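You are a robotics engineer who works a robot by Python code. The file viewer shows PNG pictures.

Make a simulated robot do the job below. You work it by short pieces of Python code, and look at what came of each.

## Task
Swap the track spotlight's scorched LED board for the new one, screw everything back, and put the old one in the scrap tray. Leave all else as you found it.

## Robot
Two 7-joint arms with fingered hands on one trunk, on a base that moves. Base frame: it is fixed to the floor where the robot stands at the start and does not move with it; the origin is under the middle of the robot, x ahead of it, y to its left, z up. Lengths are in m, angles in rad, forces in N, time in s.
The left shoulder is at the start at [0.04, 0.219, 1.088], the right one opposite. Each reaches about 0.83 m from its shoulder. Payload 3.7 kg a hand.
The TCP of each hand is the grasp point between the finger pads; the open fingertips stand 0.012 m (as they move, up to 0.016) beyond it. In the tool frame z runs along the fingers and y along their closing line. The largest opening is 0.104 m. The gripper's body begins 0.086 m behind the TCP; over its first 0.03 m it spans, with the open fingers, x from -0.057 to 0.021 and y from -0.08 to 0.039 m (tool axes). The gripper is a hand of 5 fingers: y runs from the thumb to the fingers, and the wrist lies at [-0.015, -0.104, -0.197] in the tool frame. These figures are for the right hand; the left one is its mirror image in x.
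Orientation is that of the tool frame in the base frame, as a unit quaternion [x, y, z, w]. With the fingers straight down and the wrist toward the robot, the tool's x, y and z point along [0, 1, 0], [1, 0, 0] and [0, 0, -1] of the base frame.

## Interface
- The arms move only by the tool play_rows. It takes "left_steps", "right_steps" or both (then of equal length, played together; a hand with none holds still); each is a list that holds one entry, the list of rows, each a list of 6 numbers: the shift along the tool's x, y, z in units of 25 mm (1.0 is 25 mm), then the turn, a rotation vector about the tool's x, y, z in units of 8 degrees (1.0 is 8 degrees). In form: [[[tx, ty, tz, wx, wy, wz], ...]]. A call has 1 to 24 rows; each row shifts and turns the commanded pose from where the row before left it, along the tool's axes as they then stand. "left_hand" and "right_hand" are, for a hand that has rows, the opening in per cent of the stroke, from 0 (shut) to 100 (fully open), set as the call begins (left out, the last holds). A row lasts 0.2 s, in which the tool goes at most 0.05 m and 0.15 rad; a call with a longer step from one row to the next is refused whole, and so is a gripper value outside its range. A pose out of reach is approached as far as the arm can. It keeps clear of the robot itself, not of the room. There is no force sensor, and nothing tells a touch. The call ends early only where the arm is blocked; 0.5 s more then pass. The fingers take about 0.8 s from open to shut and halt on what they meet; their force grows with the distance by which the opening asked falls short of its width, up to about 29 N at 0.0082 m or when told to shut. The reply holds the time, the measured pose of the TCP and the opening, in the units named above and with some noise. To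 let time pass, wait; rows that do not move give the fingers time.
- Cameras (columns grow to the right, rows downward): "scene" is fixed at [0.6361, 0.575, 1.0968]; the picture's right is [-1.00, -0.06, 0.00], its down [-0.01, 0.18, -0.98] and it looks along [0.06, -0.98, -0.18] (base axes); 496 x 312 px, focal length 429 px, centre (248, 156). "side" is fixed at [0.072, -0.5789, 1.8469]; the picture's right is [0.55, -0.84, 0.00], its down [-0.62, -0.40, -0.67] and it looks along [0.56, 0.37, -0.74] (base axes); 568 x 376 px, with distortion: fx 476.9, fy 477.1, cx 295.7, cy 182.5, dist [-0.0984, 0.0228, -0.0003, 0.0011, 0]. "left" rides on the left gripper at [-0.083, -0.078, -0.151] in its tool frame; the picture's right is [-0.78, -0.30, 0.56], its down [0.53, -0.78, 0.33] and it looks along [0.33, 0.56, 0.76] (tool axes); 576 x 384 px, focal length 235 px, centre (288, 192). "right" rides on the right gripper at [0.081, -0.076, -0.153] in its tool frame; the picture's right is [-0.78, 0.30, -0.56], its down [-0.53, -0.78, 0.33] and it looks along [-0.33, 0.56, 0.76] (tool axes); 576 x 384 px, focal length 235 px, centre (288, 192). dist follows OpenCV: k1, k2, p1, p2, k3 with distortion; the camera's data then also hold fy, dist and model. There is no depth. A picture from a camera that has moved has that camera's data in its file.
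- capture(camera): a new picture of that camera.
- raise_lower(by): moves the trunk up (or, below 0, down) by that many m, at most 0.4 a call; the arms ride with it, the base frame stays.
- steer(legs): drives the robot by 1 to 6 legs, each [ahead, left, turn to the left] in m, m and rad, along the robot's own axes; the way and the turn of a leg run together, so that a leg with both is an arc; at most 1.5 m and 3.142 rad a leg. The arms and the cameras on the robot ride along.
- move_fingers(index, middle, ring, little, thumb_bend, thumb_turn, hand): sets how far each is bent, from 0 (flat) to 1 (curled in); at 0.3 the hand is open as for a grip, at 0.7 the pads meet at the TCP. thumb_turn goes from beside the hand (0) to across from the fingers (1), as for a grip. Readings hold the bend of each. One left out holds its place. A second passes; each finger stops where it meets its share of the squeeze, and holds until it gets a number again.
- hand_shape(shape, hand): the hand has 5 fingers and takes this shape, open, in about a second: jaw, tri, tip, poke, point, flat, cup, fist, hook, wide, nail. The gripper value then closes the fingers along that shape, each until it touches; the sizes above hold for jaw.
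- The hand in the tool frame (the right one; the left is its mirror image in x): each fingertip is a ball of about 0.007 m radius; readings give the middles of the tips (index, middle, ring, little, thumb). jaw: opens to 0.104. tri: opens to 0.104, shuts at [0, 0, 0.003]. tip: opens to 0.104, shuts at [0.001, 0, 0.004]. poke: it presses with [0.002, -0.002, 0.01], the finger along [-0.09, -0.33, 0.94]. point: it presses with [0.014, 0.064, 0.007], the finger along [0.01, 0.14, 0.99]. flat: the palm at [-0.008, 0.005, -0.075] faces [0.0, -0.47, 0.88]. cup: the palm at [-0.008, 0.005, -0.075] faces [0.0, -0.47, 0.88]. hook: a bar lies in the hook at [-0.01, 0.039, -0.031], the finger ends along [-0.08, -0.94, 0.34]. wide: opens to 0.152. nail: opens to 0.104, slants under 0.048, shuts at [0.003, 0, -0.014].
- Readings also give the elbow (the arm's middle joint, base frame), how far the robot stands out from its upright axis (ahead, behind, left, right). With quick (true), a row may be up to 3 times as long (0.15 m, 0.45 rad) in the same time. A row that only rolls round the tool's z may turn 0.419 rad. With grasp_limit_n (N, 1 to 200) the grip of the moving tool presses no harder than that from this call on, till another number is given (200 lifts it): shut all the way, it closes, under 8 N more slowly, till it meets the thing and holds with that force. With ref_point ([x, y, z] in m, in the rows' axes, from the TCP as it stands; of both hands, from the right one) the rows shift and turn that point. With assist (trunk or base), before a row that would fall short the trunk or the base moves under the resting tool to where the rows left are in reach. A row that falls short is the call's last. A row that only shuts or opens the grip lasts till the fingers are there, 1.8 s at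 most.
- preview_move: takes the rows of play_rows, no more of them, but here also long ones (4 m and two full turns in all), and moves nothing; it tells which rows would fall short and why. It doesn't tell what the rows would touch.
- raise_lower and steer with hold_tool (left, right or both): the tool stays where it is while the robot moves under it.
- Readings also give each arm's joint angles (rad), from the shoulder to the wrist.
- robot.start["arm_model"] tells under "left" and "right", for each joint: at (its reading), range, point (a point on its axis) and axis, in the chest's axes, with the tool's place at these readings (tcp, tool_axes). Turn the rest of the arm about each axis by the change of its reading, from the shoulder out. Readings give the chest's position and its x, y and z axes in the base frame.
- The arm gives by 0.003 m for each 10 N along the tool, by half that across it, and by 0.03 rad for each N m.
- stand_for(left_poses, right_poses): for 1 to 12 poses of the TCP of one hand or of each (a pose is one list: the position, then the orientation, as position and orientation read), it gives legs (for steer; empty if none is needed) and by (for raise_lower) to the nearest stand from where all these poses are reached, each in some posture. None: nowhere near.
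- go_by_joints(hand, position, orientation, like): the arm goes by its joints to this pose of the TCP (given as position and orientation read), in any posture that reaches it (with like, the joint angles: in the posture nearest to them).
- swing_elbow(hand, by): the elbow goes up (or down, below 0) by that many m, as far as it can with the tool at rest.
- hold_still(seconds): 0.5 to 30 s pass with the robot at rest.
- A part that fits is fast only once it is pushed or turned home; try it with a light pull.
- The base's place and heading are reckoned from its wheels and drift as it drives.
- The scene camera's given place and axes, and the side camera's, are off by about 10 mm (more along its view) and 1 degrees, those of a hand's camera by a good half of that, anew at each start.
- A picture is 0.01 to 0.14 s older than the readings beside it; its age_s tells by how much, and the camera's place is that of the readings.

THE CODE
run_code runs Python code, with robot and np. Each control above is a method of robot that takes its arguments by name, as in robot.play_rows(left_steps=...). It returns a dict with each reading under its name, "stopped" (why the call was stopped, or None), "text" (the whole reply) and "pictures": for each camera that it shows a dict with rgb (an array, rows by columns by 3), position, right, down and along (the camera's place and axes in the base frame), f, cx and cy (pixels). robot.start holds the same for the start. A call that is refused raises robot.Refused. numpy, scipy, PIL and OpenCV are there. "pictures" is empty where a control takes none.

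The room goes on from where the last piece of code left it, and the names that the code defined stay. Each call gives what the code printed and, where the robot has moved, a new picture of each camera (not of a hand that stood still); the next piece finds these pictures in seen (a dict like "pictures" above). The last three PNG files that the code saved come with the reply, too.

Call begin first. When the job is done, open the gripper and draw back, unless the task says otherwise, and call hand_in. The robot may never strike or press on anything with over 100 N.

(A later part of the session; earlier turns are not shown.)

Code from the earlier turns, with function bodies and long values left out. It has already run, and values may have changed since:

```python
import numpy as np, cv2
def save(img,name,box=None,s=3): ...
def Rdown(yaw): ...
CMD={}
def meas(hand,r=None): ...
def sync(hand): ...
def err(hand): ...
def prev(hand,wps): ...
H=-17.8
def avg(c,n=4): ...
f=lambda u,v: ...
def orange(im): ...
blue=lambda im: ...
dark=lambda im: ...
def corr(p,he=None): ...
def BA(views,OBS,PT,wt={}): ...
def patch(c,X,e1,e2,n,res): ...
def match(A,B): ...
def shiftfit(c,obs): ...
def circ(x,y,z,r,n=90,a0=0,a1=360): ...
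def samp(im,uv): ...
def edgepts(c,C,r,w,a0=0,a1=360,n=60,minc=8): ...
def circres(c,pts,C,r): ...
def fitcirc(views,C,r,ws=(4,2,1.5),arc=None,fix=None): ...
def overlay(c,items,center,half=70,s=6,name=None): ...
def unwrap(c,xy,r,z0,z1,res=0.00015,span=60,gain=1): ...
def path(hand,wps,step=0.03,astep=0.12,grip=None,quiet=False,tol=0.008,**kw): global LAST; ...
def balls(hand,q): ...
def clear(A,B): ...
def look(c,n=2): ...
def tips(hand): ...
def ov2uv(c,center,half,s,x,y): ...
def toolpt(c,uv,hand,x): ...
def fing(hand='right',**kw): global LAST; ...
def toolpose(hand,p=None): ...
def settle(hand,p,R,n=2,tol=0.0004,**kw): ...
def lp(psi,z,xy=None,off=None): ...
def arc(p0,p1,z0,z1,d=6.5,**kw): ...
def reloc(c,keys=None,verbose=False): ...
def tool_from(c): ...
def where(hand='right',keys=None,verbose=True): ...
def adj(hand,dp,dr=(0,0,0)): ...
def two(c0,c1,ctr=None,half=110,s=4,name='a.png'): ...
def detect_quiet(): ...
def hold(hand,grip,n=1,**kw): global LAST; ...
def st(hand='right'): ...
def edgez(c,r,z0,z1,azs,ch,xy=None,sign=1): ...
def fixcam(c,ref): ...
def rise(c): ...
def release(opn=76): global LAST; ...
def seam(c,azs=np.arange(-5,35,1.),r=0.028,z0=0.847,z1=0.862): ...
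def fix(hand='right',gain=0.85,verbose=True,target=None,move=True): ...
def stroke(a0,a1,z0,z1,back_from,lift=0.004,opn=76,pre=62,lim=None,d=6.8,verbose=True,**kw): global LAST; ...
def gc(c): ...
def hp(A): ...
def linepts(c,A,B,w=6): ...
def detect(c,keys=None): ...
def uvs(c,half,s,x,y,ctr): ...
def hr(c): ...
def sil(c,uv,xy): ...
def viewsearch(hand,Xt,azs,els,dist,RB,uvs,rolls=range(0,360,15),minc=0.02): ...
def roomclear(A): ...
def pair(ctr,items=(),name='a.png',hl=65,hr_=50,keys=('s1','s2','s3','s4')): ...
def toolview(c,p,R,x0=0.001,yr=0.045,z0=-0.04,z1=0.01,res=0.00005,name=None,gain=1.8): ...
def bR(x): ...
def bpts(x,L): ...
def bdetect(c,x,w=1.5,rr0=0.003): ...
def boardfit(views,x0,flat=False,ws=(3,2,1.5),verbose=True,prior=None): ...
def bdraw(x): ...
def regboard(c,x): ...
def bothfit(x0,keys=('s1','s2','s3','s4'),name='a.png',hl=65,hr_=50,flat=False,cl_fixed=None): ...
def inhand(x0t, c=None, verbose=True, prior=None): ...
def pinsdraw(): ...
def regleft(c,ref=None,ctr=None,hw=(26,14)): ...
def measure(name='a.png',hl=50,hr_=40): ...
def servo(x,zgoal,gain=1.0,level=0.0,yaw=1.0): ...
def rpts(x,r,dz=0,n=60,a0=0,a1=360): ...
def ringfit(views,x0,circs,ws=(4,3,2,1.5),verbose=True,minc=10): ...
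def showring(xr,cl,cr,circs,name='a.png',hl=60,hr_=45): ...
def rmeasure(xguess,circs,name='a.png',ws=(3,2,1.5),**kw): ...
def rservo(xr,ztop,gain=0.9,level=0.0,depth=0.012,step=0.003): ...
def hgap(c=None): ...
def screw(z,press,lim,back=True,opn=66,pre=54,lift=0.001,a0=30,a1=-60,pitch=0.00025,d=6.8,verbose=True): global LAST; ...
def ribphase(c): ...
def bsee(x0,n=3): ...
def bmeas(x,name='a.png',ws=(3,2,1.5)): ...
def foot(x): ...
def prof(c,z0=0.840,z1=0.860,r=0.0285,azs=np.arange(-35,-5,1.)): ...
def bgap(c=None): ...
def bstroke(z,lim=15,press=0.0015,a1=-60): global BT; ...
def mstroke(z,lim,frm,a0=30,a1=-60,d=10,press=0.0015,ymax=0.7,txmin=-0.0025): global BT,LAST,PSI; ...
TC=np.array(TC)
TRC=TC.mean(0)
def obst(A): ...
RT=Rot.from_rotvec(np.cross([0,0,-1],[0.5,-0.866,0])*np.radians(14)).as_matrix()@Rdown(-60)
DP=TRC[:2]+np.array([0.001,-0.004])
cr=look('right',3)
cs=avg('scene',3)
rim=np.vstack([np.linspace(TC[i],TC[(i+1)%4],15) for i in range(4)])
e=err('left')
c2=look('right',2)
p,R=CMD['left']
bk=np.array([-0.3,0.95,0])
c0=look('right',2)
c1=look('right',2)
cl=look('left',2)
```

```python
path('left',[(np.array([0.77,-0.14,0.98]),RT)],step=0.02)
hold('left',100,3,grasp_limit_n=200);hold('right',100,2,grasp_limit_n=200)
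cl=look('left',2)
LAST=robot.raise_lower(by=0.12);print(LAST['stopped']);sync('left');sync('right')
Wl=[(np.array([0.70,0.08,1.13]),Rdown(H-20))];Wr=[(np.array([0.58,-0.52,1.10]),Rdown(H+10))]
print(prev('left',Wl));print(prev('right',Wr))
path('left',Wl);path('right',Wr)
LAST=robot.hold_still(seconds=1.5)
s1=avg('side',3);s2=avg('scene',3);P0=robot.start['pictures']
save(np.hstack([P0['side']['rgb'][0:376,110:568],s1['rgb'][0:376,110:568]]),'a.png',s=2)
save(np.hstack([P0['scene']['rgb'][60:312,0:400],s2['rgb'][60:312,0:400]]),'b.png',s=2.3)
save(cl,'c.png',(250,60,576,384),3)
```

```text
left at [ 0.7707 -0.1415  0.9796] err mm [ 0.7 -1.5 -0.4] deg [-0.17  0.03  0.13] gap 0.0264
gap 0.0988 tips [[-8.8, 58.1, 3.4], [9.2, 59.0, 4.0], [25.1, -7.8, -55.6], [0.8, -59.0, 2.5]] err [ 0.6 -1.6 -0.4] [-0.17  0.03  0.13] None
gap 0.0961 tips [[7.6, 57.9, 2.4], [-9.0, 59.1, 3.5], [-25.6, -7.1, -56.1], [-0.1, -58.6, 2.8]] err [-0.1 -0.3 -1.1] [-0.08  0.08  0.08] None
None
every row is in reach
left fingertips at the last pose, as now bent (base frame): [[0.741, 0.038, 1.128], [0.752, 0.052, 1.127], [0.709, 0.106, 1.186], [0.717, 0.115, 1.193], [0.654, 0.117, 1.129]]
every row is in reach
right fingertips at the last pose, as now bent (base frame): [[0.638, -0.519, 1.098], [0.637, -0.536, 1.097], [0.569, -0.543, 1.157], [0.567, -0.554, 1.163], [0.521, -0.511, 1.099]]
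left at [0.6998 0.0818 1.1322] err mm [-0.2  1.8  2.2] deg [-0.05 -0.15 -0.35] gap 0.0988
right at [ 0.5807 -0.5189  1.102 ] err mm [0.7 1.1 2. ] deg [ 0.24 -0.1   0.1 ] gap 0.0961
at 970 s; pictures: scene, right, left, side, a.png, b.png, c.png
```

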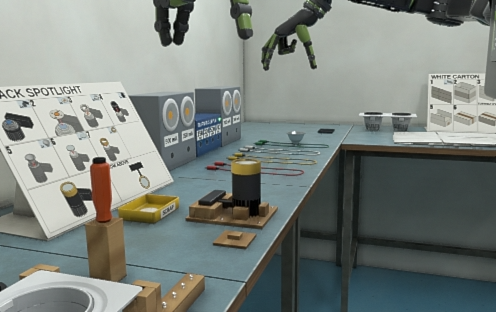

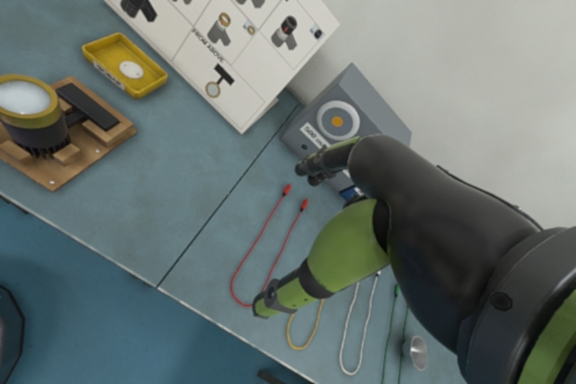

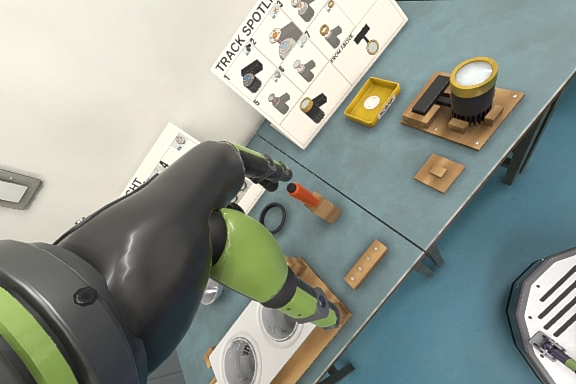

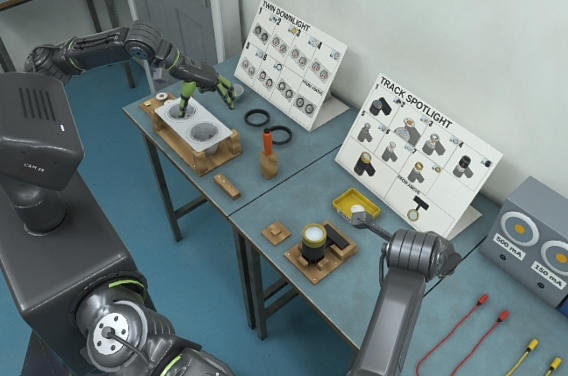

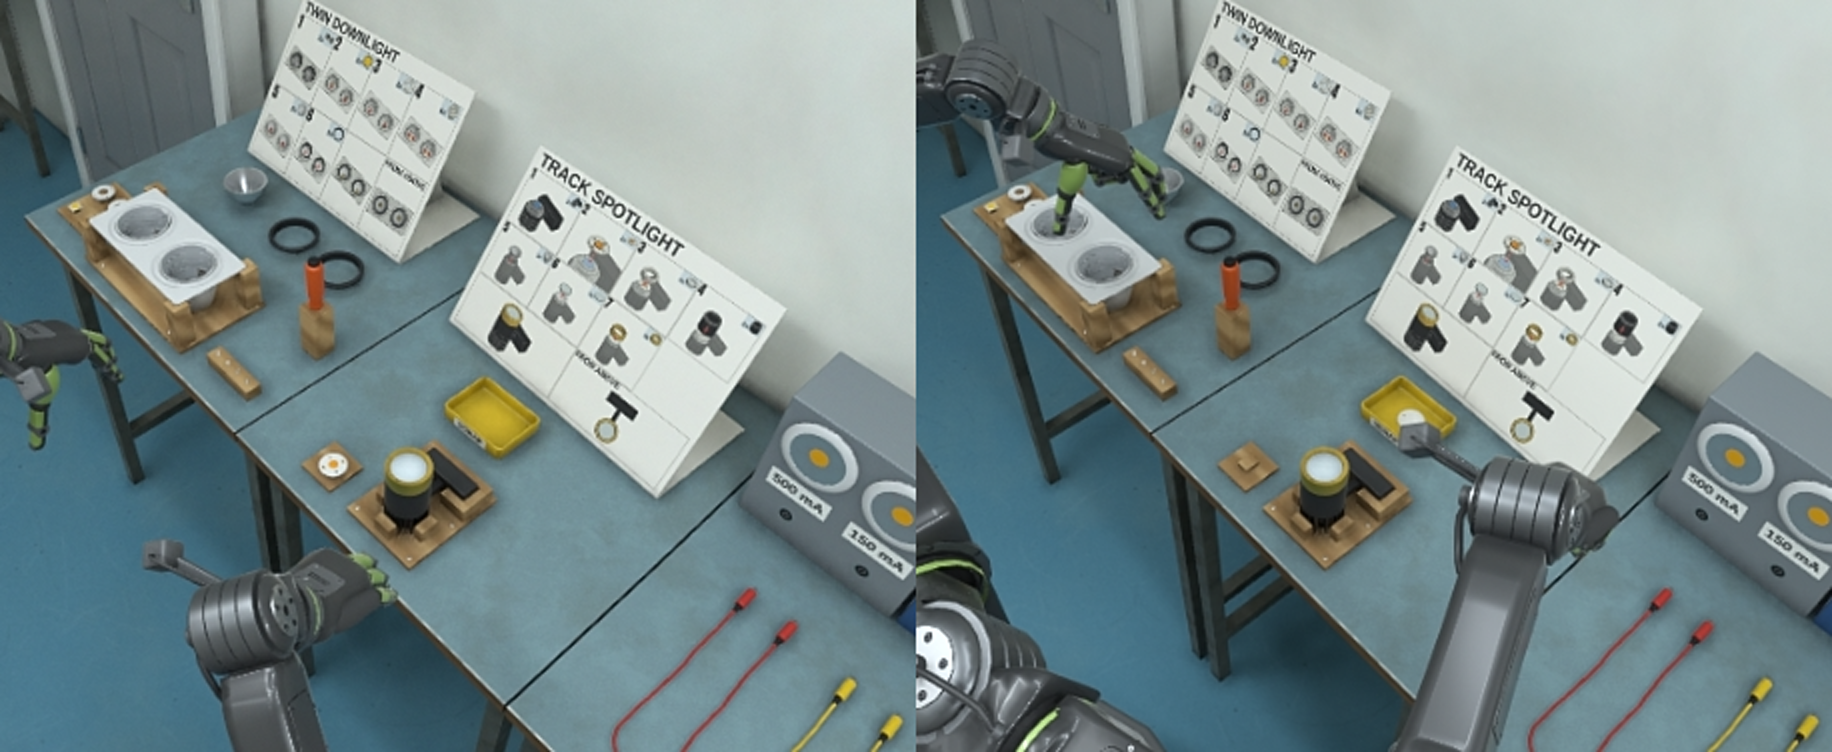

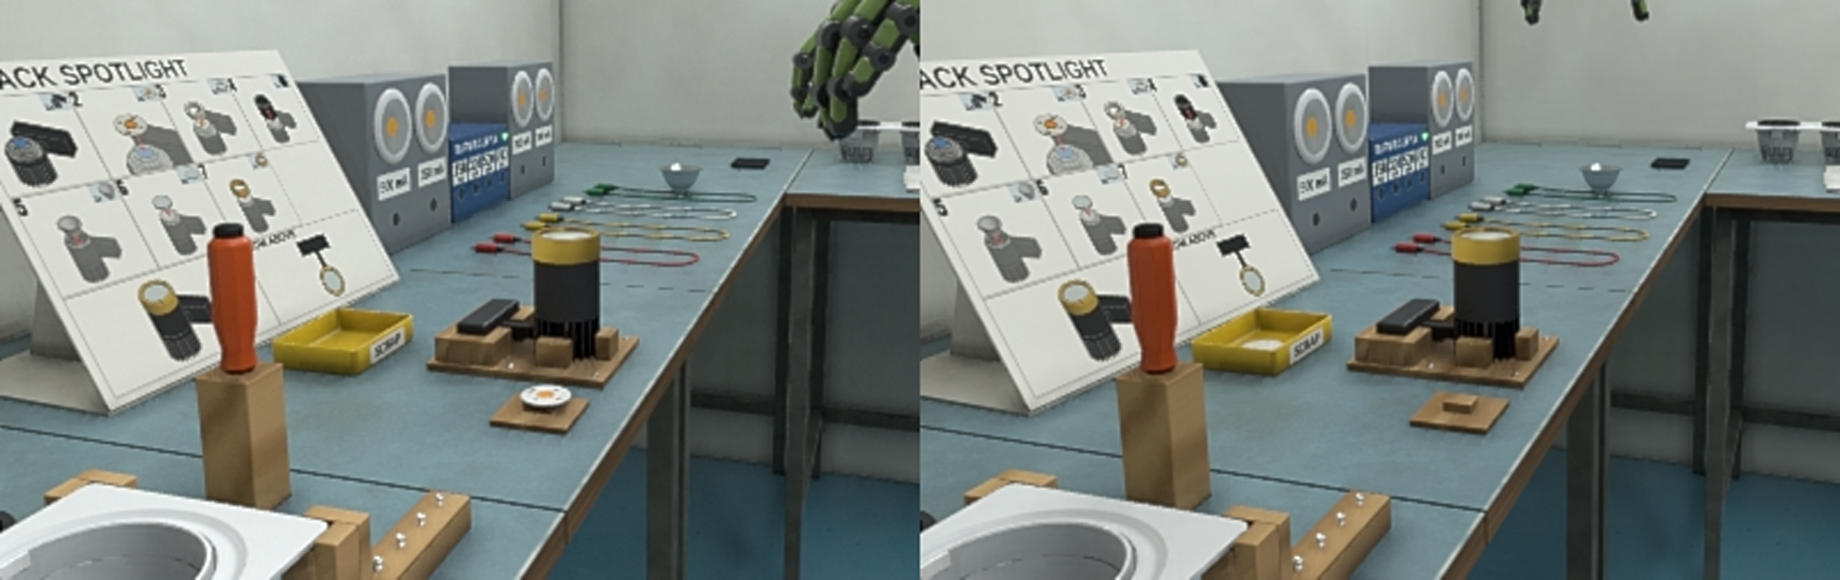

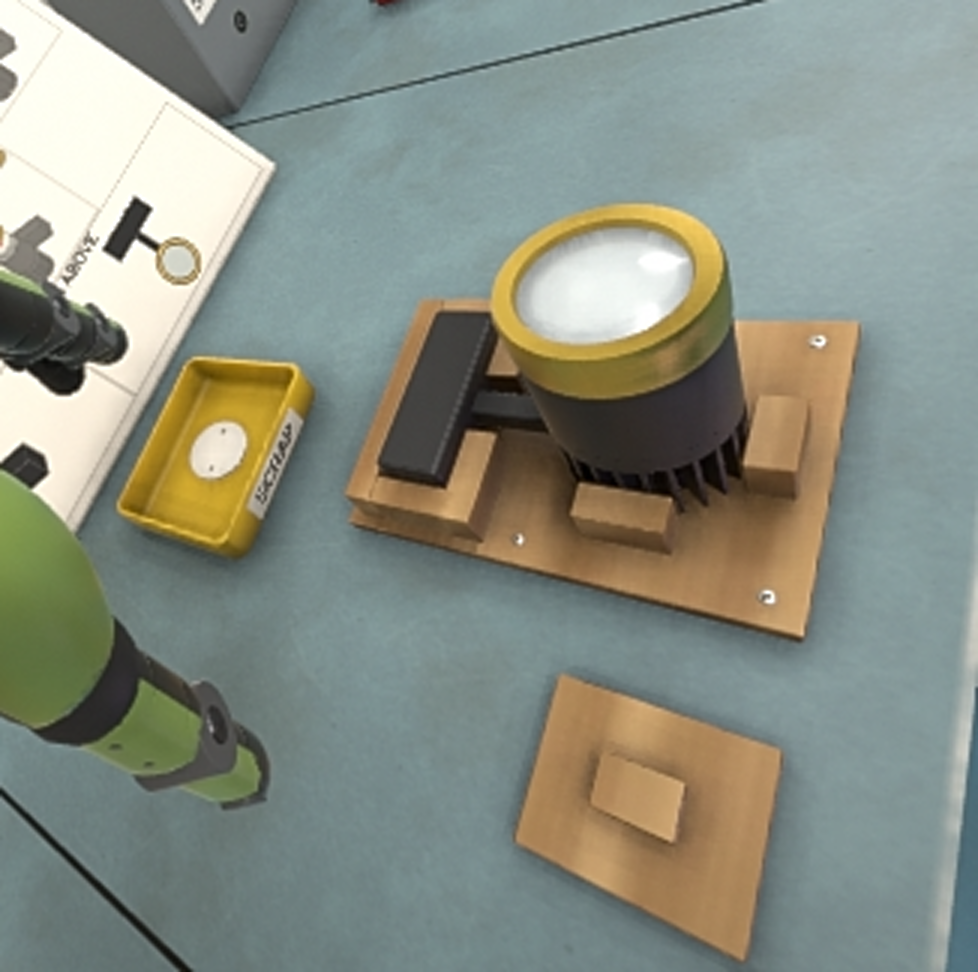

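Request:
hand_in()

```text
Handed in.
```

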